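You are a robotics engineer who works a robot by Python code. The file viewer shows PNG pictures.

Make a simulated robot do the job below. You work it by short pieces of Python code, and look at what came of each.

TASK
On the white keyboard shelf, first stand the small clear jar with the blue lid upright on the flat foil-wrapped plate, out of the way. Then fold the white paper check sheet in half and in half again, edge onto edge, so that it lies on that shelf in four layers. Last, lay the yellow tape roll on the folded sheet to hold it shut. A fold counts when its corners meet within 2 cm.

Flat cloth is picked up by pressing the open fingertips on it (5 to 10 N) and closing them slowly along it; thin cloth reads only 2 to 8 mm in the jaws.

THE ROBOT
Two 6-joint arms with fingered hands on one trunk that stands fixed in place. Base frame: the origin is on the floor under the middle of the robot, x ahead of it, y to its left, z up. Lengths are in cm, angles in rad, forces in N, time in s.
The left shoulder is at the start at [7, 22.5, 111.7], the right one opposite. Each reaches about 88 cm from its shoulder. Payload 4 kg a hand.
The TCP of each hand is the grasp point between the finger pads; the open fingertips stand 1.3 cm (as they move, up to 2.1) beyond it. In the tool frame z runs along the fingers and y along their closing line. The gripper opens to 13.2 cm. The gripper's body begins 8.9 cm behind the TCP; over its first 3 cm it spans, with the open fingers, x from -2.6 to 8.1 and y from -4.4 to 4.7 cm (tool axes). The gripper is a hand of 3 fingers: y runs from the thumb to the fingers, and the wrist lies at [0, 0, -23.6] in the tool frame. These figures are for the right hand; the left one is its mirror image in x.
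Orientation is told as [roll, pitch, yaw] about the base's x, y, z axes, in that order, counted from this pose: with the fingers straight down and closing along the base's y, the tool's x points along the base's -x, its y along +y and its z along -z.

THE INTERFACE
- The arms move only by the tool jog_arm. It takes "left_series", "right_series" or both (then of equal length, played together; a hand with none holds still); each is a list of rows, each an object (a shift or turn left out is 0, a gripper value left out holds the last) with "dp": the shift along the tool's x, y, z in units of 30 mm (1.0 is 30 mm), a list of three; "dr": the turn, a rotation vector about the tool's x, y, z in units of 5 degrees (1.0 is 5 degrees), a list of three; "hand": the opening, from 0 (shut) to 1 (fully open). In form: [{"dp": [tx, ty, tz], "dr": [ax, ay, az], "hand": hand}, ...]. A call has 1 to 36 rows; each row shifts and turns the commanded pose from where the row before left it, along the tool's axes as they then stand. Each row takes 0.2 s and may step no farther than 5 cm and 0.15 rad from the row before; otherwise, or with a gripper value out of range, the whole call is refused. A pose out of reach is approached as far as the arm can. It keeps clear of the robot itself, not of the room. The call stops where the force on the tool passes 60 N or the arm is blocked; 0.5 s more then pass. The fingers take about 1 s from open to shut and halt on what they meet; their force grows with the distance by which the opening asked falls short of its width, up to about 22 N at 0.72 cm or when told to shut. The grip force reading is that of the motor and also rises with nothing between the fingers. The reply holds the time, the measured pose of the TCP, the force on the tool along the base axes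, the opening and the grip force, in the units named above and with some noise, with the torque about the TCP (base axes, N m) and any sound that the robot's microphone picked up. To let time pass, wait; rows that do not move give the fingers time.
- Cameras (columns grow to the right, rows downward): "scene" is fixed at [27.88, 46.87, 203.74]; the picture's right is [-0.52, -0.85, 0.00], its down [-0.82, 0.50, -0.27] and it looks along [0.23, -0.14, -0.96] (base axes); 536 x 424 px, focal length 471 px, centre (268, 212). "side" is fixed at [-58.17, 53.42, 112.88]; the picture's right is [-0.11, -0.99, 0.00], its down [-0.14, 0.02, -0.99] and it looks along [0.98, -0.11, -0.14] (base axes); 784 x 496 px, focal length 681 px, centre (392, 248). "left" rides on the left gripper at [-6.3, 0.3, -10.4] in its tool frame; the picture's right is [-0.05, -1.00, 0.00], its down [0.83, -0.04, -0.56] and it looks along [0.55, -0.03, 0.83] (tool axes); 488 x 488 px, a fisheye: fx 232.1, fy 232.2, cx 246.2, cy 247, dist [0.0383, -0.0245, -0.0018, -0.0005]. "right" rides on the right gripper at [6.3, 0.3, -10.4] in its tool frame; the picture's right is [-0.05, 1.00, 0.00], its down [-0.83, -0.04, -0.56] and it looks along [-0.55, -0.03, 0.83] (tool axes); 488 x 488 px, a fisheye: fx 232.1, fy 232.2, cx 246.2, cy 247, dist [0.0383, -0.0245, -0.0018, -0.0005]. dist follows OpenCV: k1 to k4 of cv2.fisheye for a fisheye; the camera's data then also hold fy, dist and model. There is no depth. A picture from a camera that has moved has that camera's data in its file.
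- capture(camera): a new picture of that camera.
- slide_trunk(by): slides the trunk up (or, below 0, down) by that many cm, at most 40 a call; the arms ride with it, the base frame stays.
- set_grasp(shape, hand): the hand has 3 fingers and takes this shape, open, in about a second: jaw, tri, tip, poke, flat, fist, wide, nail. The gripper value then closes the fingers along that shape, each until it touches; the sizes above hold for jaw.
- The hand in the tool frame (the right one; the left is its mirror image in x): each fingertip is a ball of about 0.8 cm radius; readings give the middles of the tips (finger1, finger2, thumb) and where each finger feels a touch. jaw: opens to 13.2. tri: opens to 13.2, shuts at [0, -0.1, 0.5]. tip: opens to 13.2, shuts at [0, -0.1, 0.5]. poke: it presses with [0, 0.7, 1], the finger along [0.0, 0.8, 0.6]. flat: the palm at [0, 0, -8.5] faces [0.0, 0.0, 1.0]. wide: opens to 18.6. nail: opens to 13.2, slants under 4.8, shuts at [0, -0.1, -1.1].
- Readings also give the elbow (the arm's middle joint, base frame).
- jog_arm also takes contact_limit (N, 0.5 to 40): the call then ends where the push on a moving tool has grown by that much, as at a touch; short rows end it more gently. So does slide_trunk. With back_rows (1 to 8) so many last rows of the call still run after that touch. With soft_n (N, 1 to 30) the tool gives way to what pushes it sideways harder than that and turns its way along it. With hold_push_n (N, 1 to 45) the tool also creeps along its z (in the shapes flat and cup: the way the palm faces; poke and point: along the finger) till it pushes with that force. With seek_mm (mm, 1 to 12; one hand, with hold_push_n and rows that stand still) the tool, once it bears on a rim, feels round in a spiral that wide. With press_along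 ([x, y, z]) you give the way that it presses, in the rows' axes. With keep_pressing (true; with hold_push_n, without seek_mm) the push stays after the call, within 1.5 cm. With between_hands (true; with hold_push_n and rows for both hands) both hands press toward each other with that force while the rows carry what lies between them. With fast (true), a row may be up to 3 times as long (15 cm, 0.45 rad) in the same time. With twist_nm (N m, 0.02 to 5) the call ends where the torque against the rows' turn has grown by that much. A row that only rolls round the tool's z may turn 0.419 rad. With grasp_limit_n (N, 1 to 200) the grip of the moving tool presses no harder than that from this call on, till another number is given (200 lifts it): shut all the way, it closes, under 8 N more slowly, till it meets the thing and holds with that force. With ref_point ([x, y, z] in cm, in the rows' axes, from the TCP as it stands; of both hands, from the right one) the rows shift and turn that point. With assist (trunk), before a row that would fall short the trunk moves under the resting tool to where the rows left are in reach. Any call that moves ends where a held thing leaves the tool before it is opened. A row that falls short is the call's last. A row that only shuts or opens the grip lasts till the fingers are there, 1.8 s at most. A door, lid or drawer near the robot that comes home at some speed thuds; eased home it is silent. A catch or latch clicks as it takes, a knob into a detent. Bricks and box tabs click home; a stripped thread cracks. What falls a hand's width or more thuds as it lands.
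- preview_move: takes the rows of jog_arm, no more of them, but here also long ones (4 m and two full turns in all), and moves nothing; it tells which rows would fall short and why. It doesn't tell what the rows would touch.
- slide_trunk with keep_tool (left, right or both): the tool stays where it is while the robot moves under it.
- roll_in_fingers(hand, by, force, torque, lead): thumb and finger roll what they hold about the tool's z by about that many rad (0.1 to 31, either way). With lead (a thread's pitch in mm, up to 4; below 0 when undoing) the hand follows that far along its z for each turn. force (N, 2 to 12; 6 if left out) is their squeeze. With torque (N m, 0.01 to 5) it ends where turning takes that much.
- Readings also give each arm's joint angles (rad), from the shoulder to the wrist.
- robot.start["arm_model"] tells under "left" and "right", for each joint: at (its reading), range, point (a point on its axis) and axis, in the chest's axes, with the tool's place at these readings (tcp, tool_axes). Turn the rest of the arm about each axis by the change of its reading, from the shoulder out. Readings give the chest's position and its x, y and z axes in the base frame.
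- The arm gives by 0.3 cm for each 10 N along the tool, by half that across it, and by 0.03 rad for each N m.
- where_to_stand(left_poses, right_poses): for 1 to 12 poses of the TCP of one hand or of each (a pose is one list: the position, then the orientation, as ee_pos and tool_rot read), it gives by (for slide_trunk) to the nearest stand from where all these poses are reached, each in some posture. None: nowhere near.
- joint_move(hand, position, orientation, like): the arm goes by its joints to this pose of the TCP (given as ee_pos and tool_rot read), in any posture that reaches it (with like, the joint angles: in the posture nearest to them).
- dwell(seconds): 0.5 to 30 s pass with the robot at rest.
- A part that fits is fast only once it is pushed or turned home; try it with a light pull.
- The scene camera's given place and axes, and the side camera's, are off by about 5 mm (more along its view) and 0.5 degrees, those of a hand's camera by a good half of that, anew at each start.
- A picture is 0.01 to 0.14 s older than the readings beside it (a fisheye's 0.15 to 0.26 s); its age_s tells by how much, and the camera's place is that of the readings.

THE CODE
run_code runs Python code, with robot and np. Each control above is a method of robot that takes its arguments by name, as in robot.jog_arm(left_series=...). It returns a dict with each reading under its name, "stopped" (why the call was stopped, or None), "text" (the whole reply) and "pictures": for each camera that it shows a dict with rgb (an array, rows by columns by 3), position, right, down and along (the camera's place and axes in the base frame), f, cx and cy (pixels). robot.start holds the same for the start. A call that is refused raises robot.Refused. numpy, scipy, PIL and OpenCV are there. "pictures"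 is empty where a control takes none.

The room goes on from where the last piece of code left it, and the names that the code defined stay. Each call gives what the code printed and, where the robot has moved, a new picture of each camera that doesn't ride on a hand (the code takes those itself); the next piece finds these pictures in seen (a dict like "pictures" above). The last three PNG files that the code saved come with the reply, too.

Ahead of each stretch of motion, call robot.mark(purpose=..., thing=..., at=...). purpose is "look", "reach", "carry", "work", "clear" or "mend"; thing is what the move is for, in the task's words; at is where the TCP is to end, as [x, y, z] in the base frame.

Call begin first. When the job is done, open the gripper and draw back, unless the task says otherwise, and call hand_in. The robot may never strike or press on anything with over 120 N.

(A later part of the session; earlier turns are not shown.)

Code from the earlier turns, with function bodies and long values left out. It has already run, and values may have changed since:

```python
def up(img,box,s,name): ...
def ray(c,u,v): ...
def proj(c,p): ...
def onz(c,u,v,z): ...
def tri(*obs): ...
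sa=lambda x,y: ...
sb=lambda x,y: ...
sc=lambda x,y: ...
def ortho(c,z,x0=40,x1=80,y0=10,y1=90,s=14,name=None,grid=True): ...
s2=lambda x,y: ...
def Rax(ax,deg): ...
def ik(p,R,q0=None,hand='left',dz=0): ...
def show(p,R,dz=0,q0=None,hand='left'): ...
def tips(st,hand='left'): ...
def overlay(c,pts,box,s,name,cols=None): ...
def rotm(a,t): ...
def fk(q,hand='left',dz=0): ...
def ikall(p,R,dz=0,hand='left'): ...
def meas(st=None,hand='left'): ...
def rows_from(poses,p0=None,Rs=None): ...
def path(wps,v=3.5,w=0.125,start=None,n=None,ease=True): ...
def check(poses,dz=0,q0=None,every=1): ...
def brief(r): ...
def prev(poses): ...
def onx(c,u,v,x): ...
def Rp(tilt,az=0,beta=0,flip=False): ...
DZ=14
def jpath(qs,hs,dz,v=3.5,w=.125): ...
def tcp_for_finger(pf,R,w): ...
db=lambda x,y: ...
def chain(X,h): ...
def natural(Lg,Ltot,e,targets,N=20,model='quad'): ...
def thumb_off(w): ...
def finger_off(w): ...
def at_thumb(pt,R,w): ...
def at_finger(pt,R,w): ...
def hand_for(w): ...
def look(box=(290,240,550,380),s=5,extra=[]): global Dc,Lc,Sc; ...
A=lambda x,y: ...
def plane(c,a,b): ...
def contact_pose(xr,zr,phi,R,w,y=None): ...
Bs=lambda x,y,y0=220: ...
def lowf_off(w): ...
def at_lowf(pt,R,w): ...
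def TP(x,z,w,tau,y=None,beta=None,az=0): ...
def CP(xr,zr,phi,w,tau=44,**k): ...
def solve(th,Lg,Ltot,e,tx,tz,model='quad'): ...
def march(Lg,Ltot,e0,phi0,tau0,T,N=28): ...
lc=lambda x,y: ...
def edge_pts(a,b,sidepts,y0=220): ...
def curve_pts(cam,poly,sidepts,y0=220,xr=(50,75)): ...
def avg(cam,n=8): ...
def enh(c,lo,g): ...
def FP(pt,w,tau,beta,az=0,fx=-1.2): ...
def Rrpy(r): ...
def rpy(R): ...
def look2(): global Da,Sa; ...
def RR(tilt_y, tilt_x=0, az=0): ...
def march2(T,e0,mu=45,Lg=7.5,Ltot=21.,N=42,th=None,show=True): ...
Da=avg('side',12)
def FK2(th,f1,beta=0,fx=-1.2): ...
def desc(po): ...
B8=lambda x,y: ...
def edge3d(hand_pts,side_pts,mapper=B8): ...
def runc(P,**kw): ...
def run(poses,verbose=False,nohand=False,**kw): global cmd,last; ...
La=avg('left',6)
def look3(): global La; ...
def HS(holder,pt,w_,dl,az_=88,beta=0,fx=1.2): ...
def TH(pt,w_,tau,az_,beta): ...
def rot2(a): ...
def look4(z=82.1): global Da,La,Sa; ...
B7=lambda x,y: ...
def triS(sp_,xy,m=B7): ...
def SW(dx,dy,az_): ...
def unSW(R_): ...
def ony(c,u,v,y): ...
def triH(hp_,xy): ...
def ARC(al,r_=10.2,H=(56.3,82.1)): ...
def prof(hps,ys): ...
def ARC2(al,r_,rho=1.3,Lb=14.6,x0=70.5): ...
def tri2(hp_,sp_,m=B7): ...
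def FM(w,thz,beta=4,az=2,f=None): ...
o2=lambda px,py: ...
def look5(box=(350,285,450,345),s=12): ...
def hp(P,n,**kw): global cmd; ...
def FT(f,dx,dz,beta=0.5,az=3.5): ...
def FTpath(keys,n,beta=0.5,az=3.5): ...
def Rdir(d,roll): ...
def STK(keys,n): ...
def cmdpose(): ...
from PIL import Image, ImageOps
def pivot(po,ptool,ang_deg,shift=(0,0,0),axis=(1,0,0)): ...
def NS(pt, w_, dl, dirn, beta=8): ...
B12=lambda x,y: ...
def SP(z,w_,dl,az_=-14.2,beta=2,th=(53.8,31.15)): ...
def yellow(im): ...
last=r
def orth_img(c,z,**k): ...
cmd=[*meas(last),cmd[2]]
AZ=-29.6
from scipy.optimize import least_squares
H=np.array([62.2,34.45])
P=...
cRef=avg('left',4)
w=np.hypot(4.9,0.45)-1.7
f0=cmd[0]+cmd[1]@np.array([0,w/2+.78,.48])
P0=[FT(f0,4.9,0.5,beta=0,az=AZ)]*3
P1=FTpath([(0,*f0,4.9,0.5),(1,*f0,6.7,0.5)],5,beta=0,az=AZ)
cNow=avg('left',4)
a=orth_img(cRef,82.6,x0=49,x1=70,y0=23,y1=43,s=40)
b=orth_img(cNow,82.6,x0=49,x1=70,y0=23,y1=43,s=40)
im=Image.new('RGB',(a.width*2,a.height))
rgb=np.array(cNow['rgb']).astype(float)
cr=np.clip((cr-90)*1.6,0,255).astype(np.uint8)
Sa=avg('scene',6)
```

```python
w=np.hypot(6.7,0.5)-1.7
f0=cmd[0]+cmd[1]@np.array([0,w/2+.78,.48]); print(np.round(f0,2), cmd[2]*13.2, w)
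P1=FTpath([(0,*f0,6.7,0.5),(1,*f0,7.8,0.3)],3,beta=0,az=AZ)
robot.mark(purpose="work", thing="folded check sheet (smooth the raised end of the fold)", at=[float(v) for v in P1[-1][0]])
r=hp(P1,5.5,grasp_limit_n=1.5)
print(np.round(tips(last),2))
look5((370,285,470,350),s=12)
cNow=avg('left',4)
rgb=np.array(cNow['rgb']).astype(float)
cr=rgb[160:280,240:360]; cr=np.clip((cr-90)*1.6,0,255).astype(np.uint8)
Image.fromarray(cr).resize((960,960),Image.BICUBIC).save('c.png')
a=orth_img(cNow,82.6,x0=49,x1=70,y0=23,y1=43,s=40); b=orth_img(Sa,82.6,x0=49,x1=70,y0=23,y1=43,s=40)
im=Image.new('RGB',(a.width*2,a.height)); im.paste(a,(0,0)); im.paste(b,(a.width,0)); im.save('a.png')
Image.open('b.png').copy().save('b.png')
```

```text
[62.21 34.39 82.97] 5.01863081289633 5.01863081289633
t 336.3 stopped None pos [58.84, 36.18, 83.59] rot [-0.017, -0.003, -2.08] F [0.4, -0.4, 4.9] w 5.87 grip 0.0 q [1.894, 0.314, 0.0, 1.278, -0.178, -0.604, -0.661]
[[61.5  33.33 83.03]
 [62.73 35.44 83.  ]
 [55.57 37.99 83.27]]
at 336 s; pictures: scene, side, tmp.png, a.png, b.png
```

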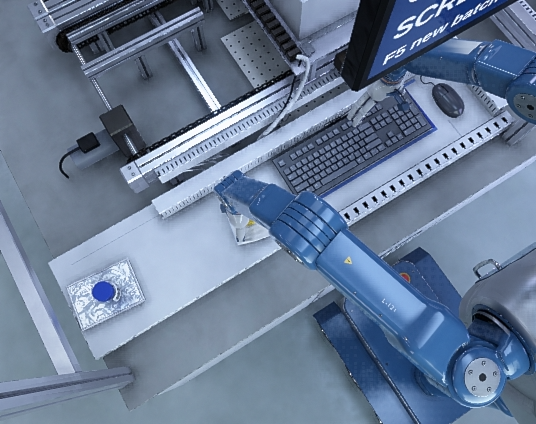

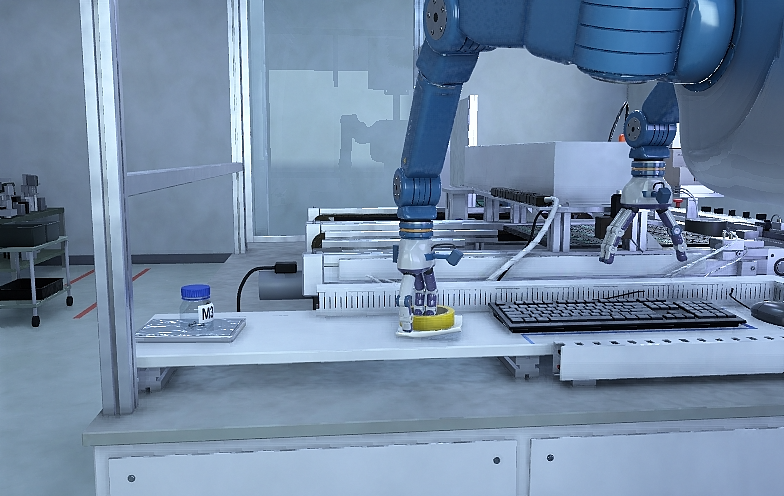

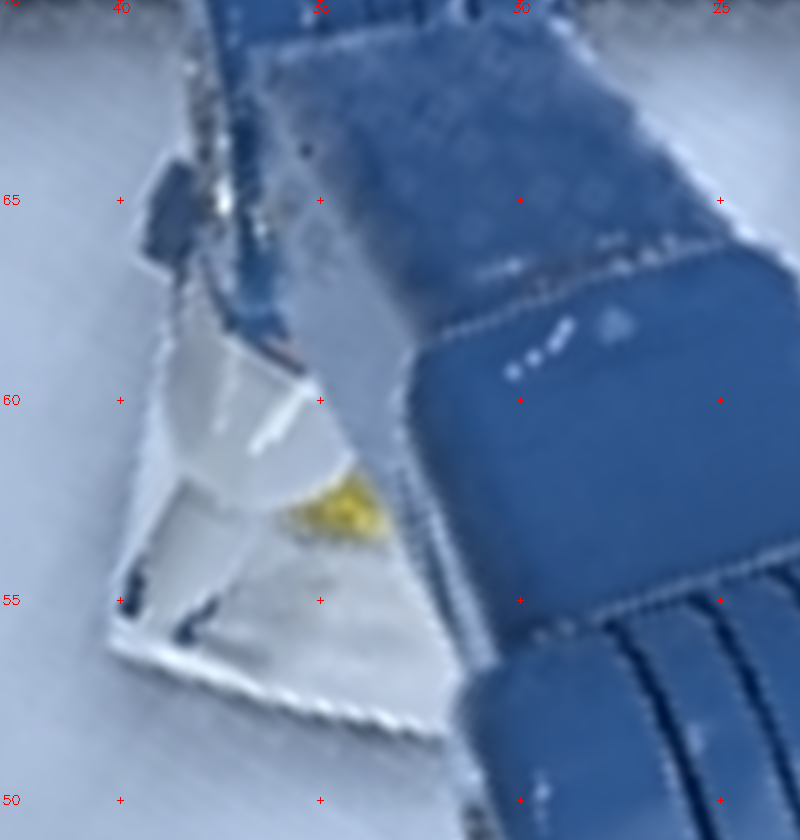

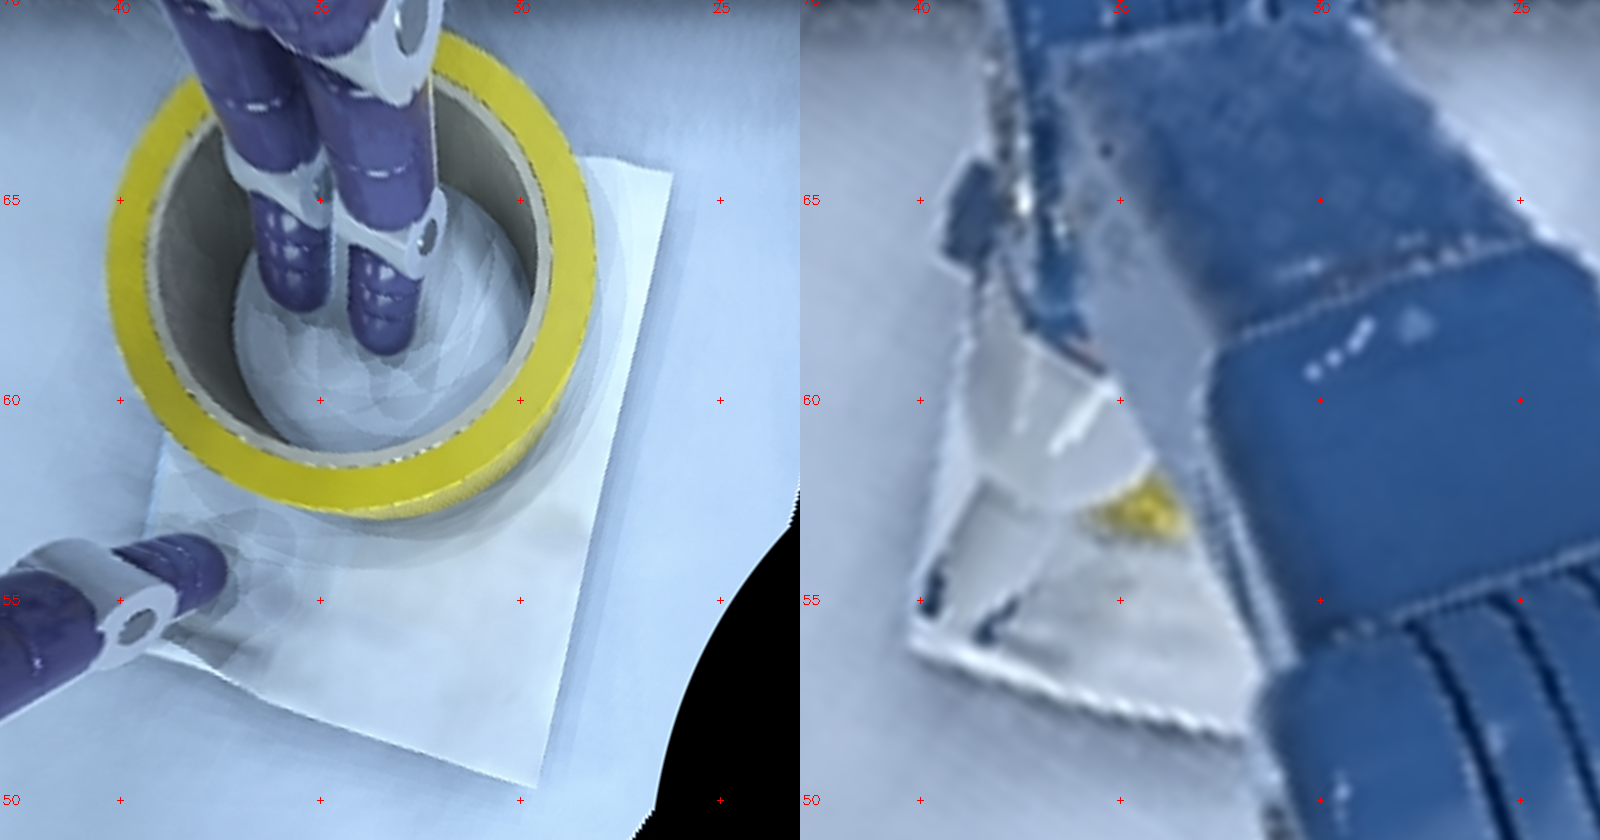

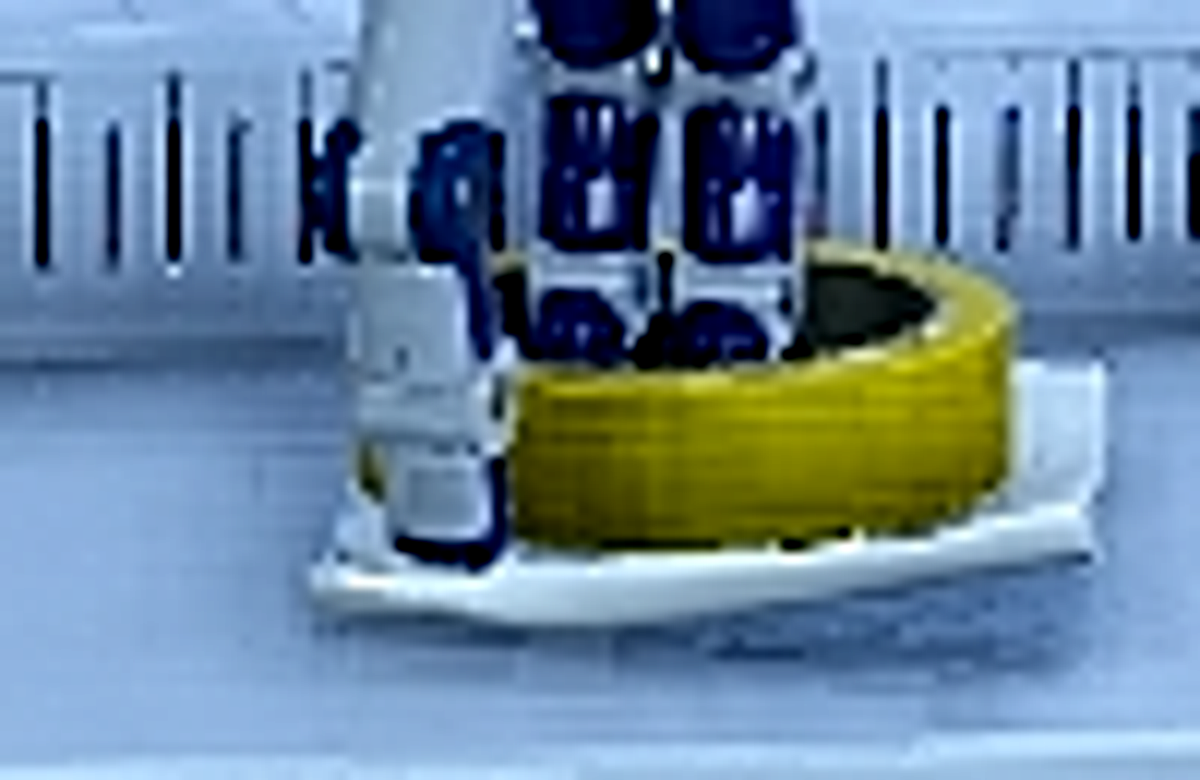

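```python
cRef=cNow
w=cmd[2]*13.2
f0=cmd[0]+cmd[1]@np.array([0,w/2+.78,.48]); print(np.round(f0,2), w)
P1=[FM(w,f0[2]+0.66,0,AZ,f0)]+[FM(w+d,f0[2]+0.66,0,AZ,f0) for d in (0.0,0.34,0.68,1.02)]
P1[0]=(P1[0][0],P1[0][1],cmd[2]); P1[1]=(P1[1][0],P1[1][1],cmd[2])
robot.mark(purpose="work", thing="folded check sheet (smooth the raised end of the fold)", at=[float(v) for v in P1[-1][0]])
r=hp(P1,5.5,grasp_limit_n=1.5)
print(np.round(tips(last),2))
look5((370,285,470,350),s=12)
cNow=avg('left',4)
def pair():
    for c_,n_ in ((cNow,'t1.png'),(Sa,'t2.png')): ortho(c_,82.6,49,70,23,43,40,n_)
    a=Image.open('t1.png'); b=Image.open('t2.png')
    im=Image.new('RGB',(a.width*2,a.height)); im.paste(a,(0,0)); im.paste(b,(a.width,0)); im.save('a.png')
    rgb=np.array(cNow['rgb']).astype(float)
    cr=rgb[160:280,250:370]; cr=np.clip((cr-90)*1.6,0,255).astype(np.uint8)
    Image.fromarray(cr).resize((960,960),Image.BICUBIC).save('c.png')
    Image.open('b.png').copy().save('b.png')
pair()
```

```text
[62.21 34.39 83.01] 6.105767098754612
t 337.7 stopped None pos [58.58, 36.58, 83.75] rot [-0.049, 0.001, -2.087] F [-0.1, -0.4, 4.3] w 7.74 grip 1.4 q [1.894, 0.305, 0.0, 1.272, -0.216, -0.634, -0.63]
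[[61.96 33.26 83.08]
 [63.24 35.34 83.03]
 [54.44 38.94 83.56]]
at 338 s; pictures: scene, side, a.png, c.png, b.png
```

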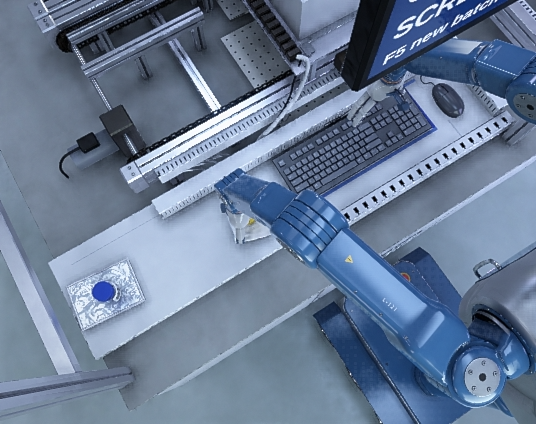

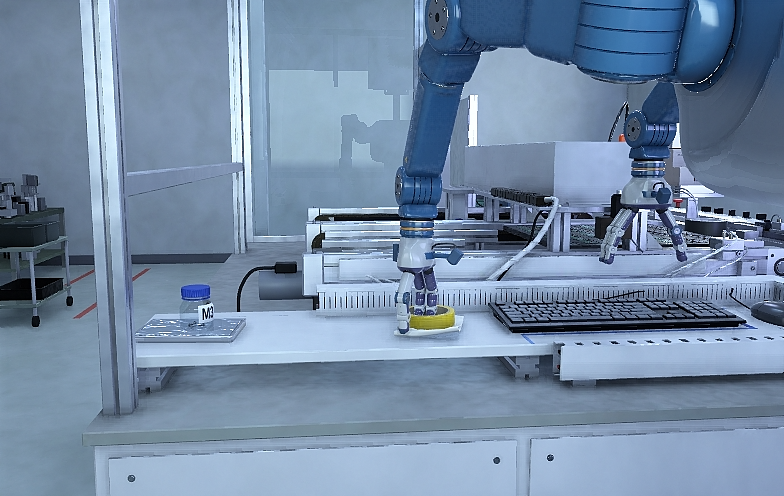

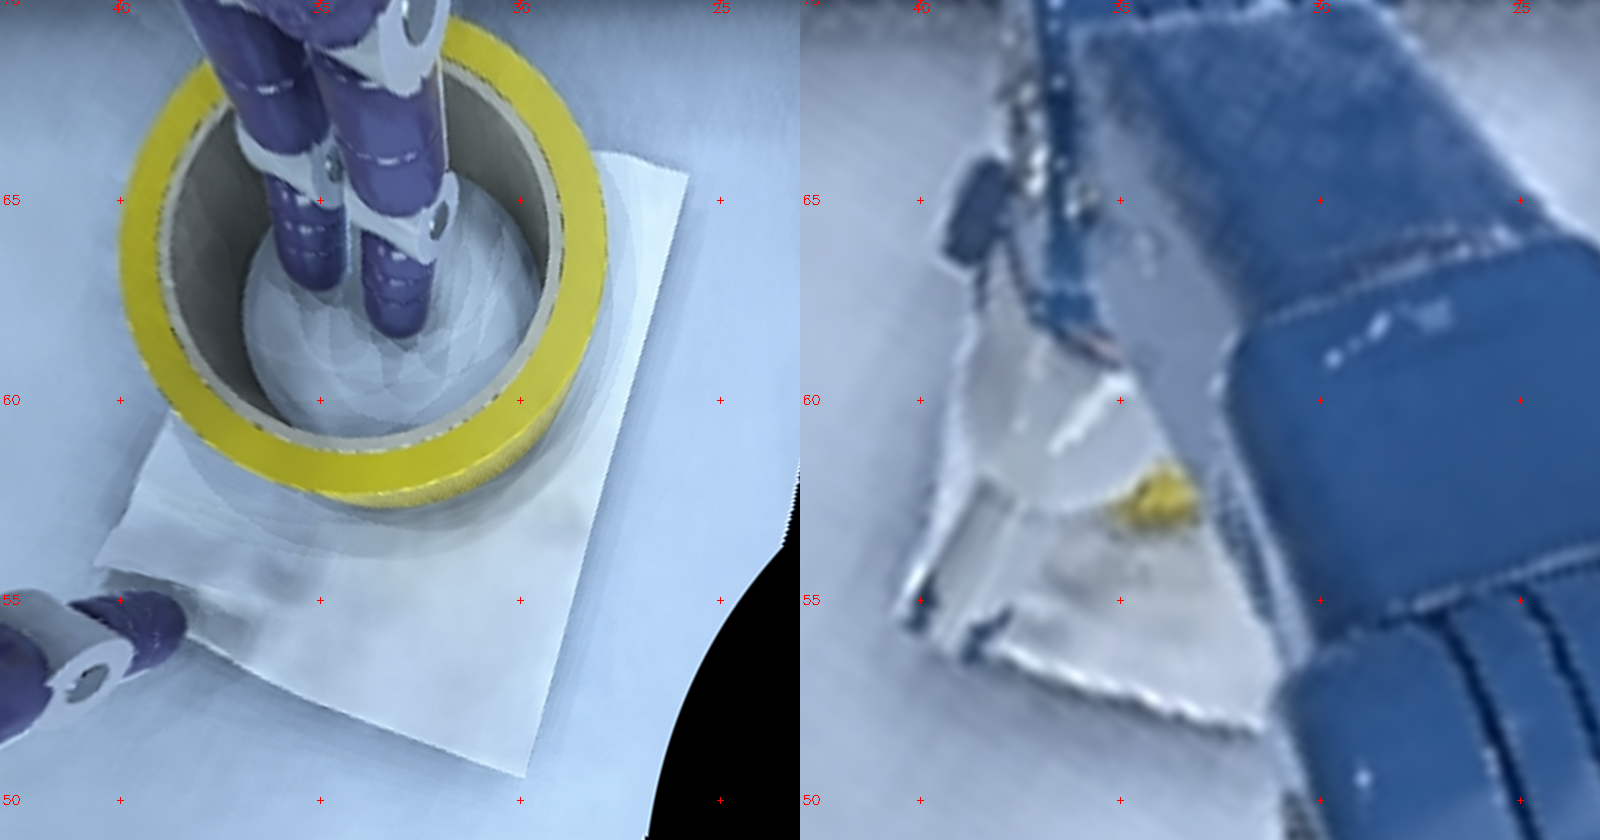

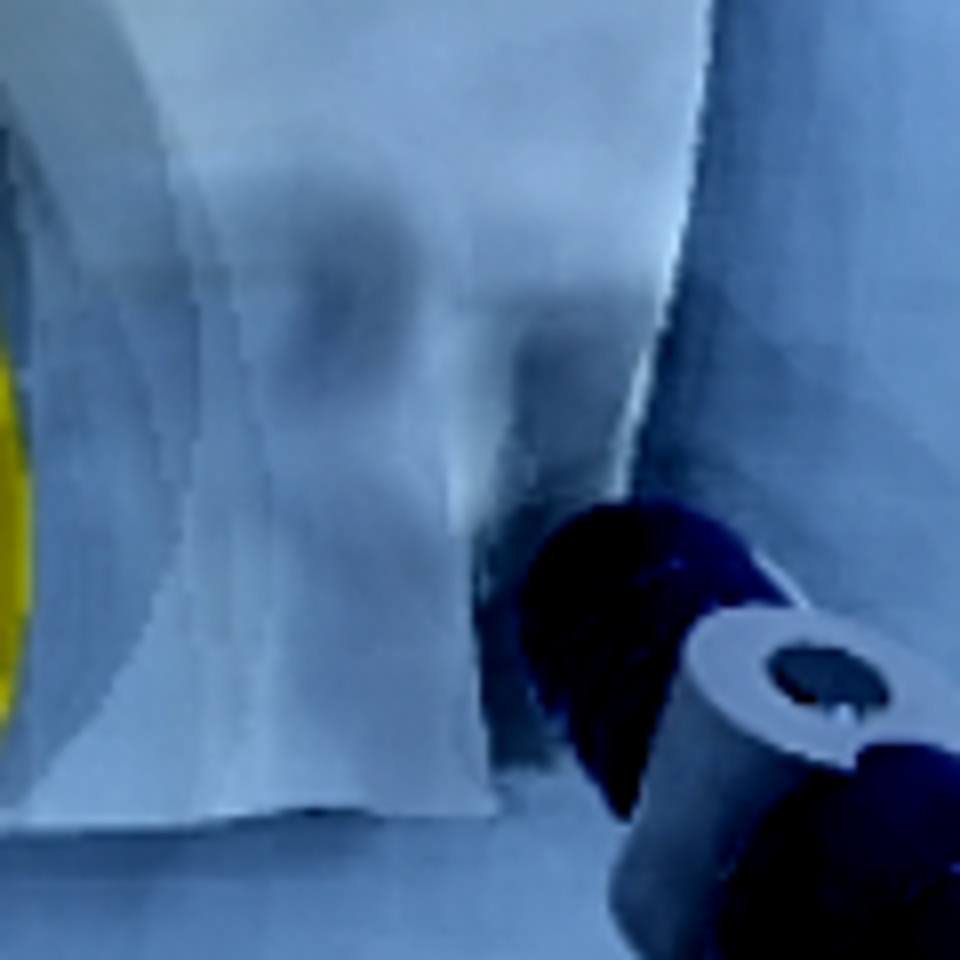

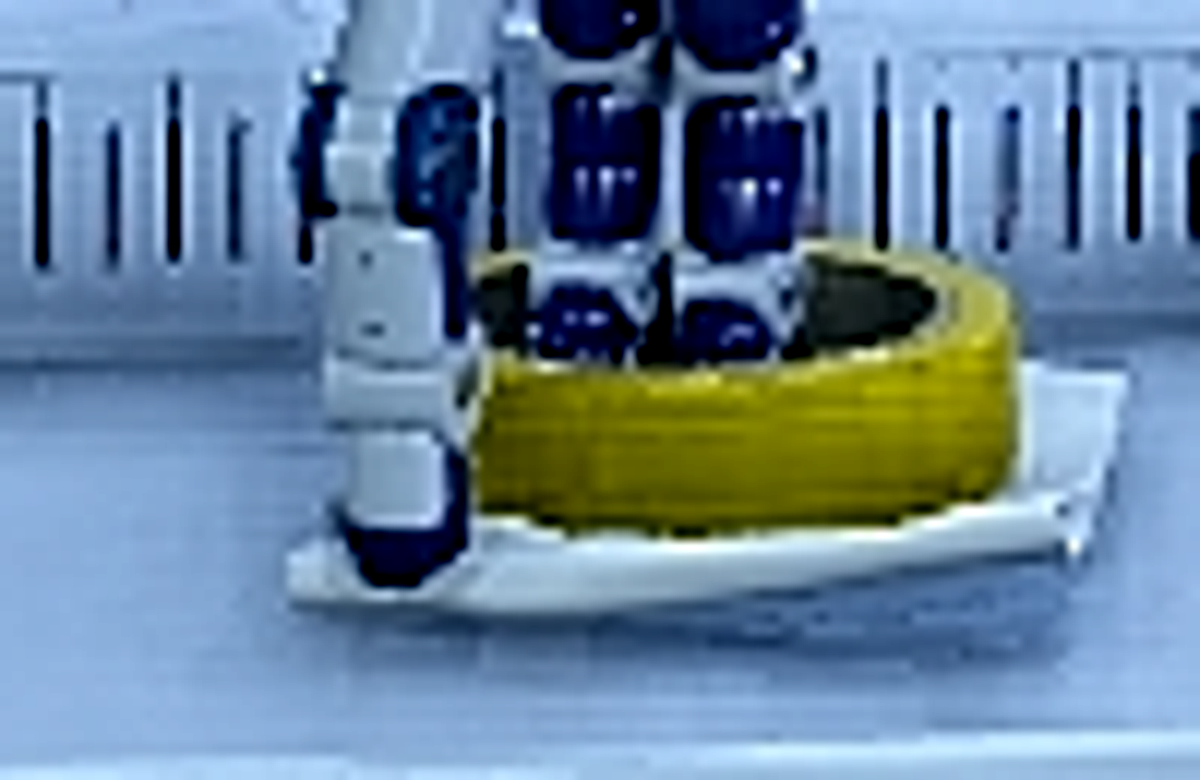

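```python
cmd=[*meas(last),cmd[2]]
w=cmd[2]*13.2
f0=cmd[0]+cmd[1]@np.array([0,w/2+.78,.48]); print(np.round(f0,2), w)
P=[]
for dzf,dth,dw in ((0.35,0.9,0),(1.0,1.1,0),(1.8,1.0,0),(2.5,0.7,-0.4),(2.9,0.4,-0.8)):
    f=f0+[0,0,dzf]; p=FM(w+dw,f[2]+dth,0,AZ,f); P.append((p[0],p[1],cmd[2] if dw==0 else p[2]))
robot.mark(purpose="clear", thing="folded check sheet", at=[float(v) for v in P[-1][0]])
r=runc(P,grasp_limit_n=1.5)
print(np.round(tips(last),2))
look5((370,285,470,350),s=12)
cNow=avg('left',4)
pair()
```

```text
[62.33 34.45 83.06] 7.125767098754611
t 339.0 stopped stopped in row 4 (left hand): the held thing left the tool; the commanded pose is now the measured one pos [58.6, 36.5, 84.98] rot [-0.115, -0.005, -2.09] F [0.5, -0.1, -0.1] w 6.98 grip 1.5 q [1.901, 0.283, 0.0, 1.23, -0.243, -0.74, -0.597]
stopped in row 4 (left hand): the held thing left the tool; the commanded pose is now the measured one
resume at 2
t 340.1 stopped None pos [58.87, 36.49, 86.7] rot [-0.035, 0.008, -2.089] F [0.5, -0.5, -0.2] w 6.48 grip 0.0 q [1.983, 0.321, 0.0, 1.333, -0.253, -0.646, -0.609]
[[61.73 33.49 86.09]
 [62.87 35.55 86.03]
 [55.15 38.59 86.45]]
at 340 s; pictures: scene, side, a.png, c.png, b.png
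```

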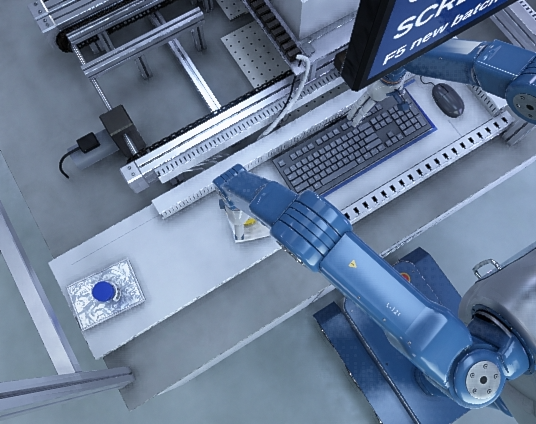

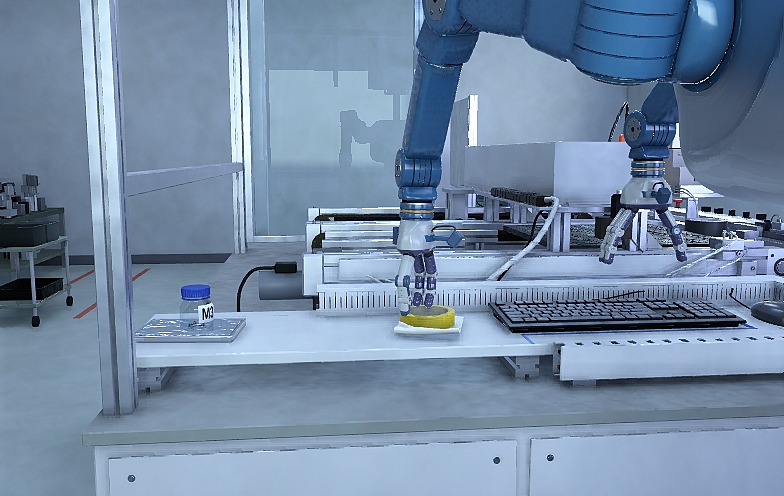

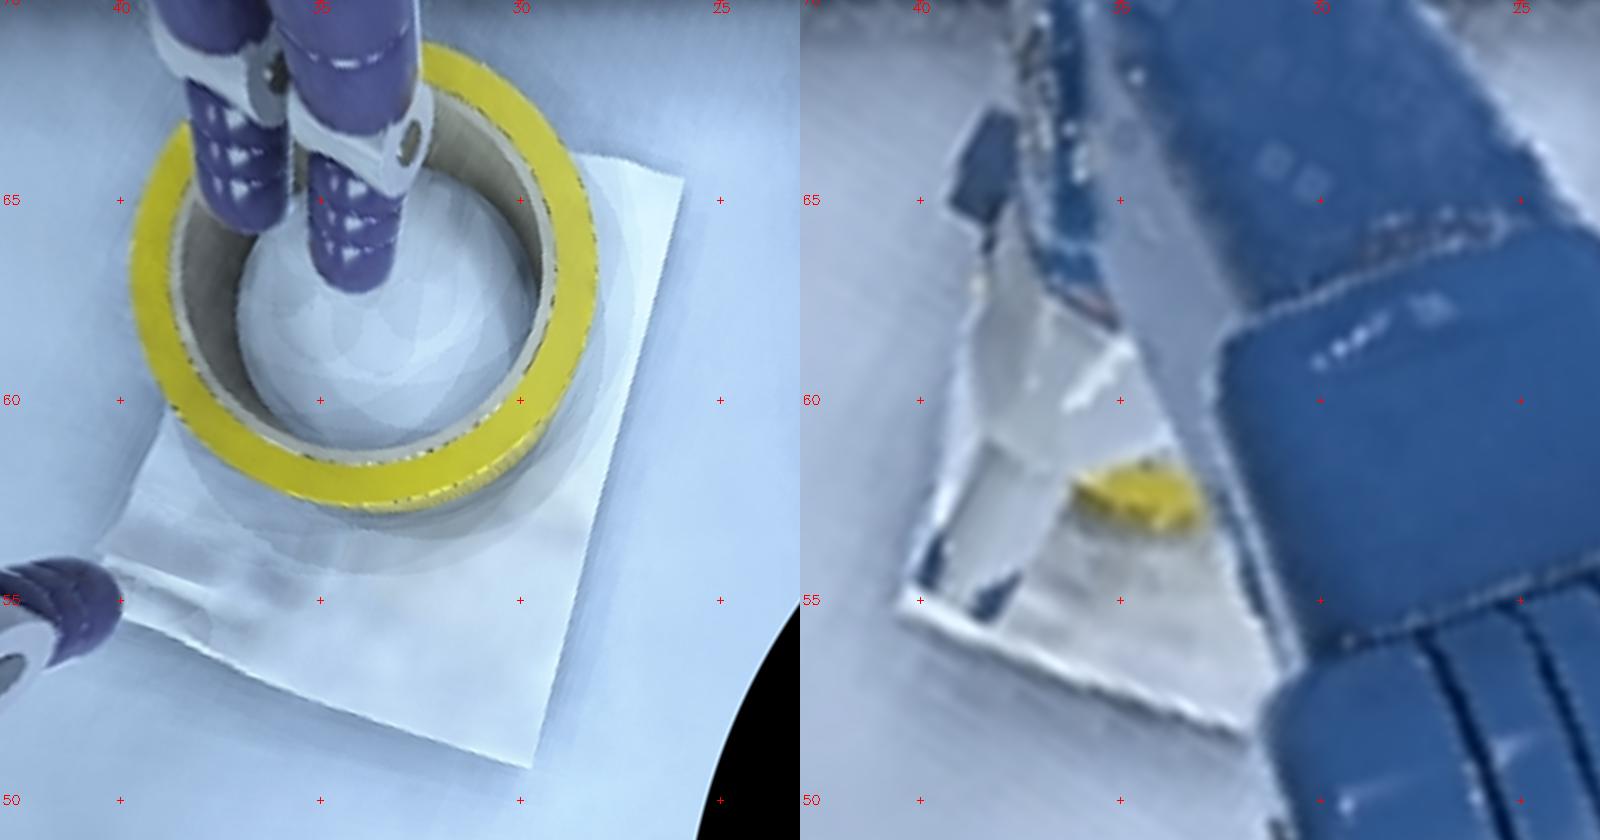

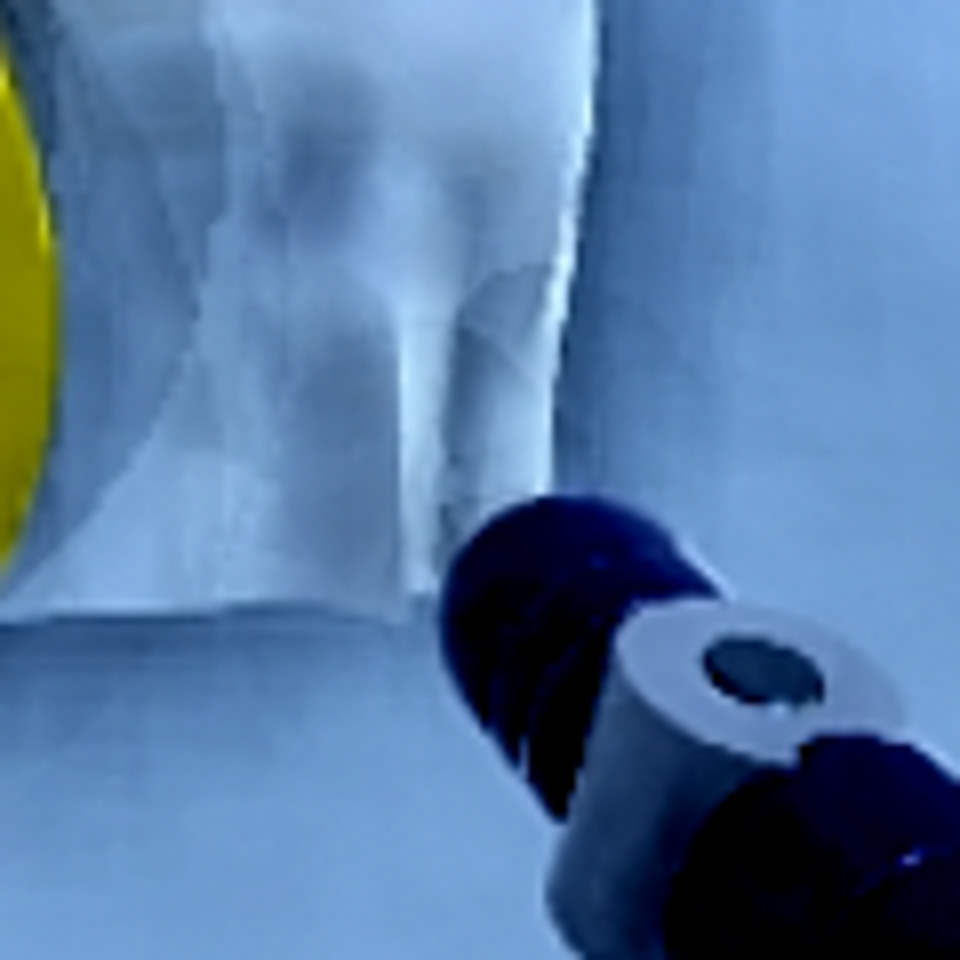

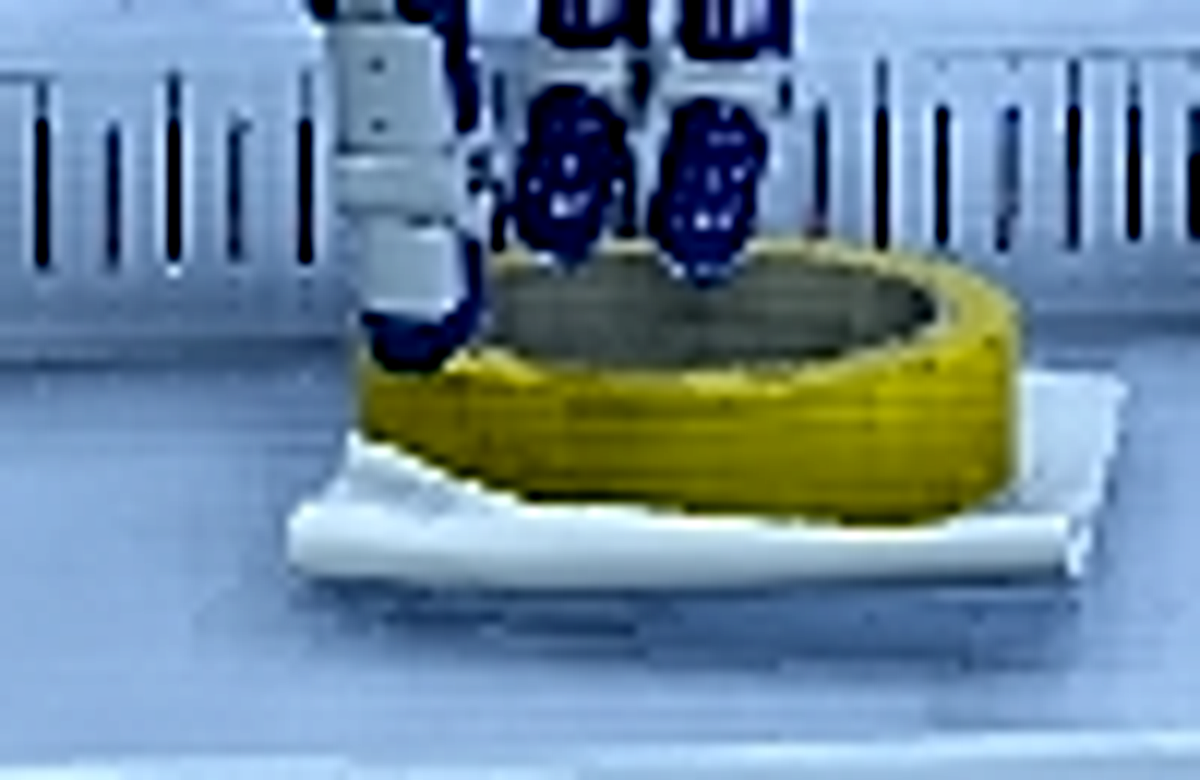

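```python
cSide=Da
print('peak',tri2((601,474),(352,435),B12))
print('ridge y37.5',tri2(((250+405/8)*2,(160+330/8)*2),(500,495),B12))
print('nose R',tri2((0,0),(1075,545),B12) if False else '')
for z in (83.0,83.5,84.0,84.5):
    print(z,[np.round(onz(*lc((250+px/8)*2,(160+py/8)*2),z),2).tolist() for px,py in ((405,615),(405,450),(405,330),(552,480),(560,330))])
a=orth_img(cNow,84.7,x0=50,x1=70,y0=24,y1=44,s=45)
A_=np.array(a).astype(int); m=(A_[...,0]>120)&(A_[...,1]>120)&(A_[...,2]<90)
ys,xs=np.nonzero(m); X=70-ys/45; Y=44-xs/45
s_=least_squares(lambda p:np.hypot(X-p[0],Y-p[1])-p[2],[63,33,4.6],loss='soft_l1',f_scale=0.3); print('roll',s_.x)
```

```text
peak (array([56.25, 39.33, 84.37]), np.float64(0.0))
ridge y37.5 (array([55.33, 37.3 , 83.66]), np.float64(0.01))
nose R 
83.0 [[56.24, 40.29, 83.0], [55.67, 38.69, 83.0], [55.28, 37.63, 83.0], [54.55, 39.58, 83.0], [54.04, 38.22, 83.0]]
83.5 [[56.24, 39.94, 83.5], [55.69, 38.4, 83.5], [55.32, 37.38, 83.5], [54.61, 39.25, 83.5], [54.12, 37.95, 83.5]]
84.0 [[56.24, 39.59, 84.0], [55.71, 38.11, 84.0], [55.35, 37.12, 84.0], [54.68, 38.93, 84.0], [54.2, 37.67, 84.0]]
84.5 [[56.24, 39.24, 84.5], [55.74, 37.82, 84.5], [55.39, 36.87, 84.5], [54.74, 38.61, 84.5], [54.28, 37.4, 84.5]]
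roll [62.24 33.43  4.59]
at 340 s; pictures: tmp.png
```

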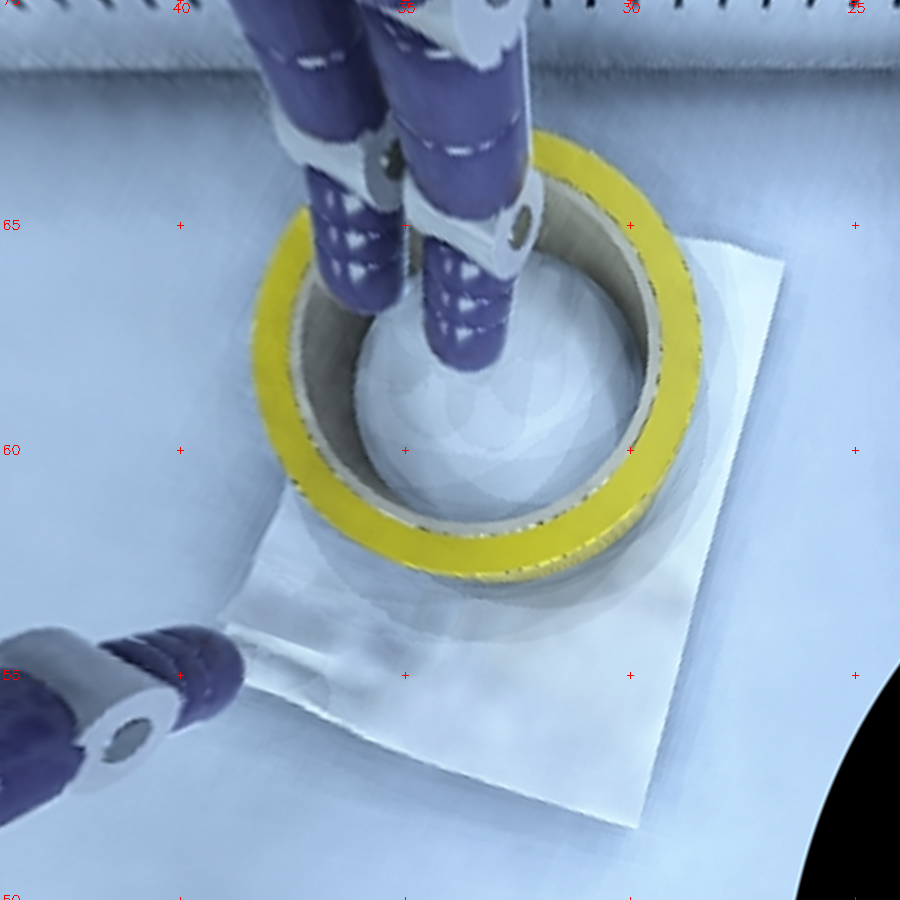

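```python
cmd=[*meas(last),cmd[2]]
w0=cmd[2]*13.2
f0=cmd[0]+cmd[1]@np.array([0,w0/2+.78,.48]); print(np.round(f0,2), w0)
H=np.array([62.3,34.75]); w1=w0-0.68
P=[]
for k,(fr,z,dth,ww) in enumerate(((0.5,85.8,0.3,w0-0.34),(1,85.3,0.2,w1),(1,84.7,0.15,w1),(1,84.1,0.12,w1),(1,83.6,0.1,w1),(1,83.2,0.1,w1),(1,82.9,0.1,w1))):
    f=np.r_[f0[:2]+(H-f0[:2])*fr,z]; p=FM(ww,z+dth,0,AZ,f); P.append((p[0],p[1],ww/13.2))
print(np.round(P[-1][0]+P[-1][1]@np.array([0,-w1/2-.9,.4]),2))
robot.mark(purpose="work", thing="folded check sheet (press the kink flat)", at=[float(v) for v in P[-1][0]])
r=runc(P,contact_limit=4.0,grasp_limit_n=1.5)
print(np.round(tips(last),2))
r=hp([(cmd[0].copy(),cmd[1],cmd[2])]*5,10,nohand=True)
print(np.round(tips(last),2))
look5((370,285,470,350),s=12)
cNow=avg('left',4)
pair()
```

```text
[62.28 34.55 86.08] 6.3257670987546115
[55.93 38.37 82.98]
t 342.1 stopped None pos [59.21, 36.39, 83.55] rot [-0.004, -0.009, -2.087] F [-0.7, -0.2, 2.6] w 5.7 grip 0.0 q [1.894, 0.323, 0.0, 1.276, -0.164, -0.599, -0.686]
[[61.67 33.62 83.08]
 [62.96 35.74 83.04]
 [55.93 38.19 83.17]]
t 343.6 stopped None pos [59.24, 36.35, 83.53] rot [0.001, -0.005, -2.085] F [-1.1, -0.3, 9.6] w 5.59 grip 0.3 q [1.89, 0.323, 0.0, 1.272, -0.159, -0.595, -0.691]
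[[61.71 33.59 83.07]
 [62.99 35.71 83.05]
 [55.86 38.25 83.06]]
at 344 s; pictures: scene, side, a.png, c.png, b.png
```

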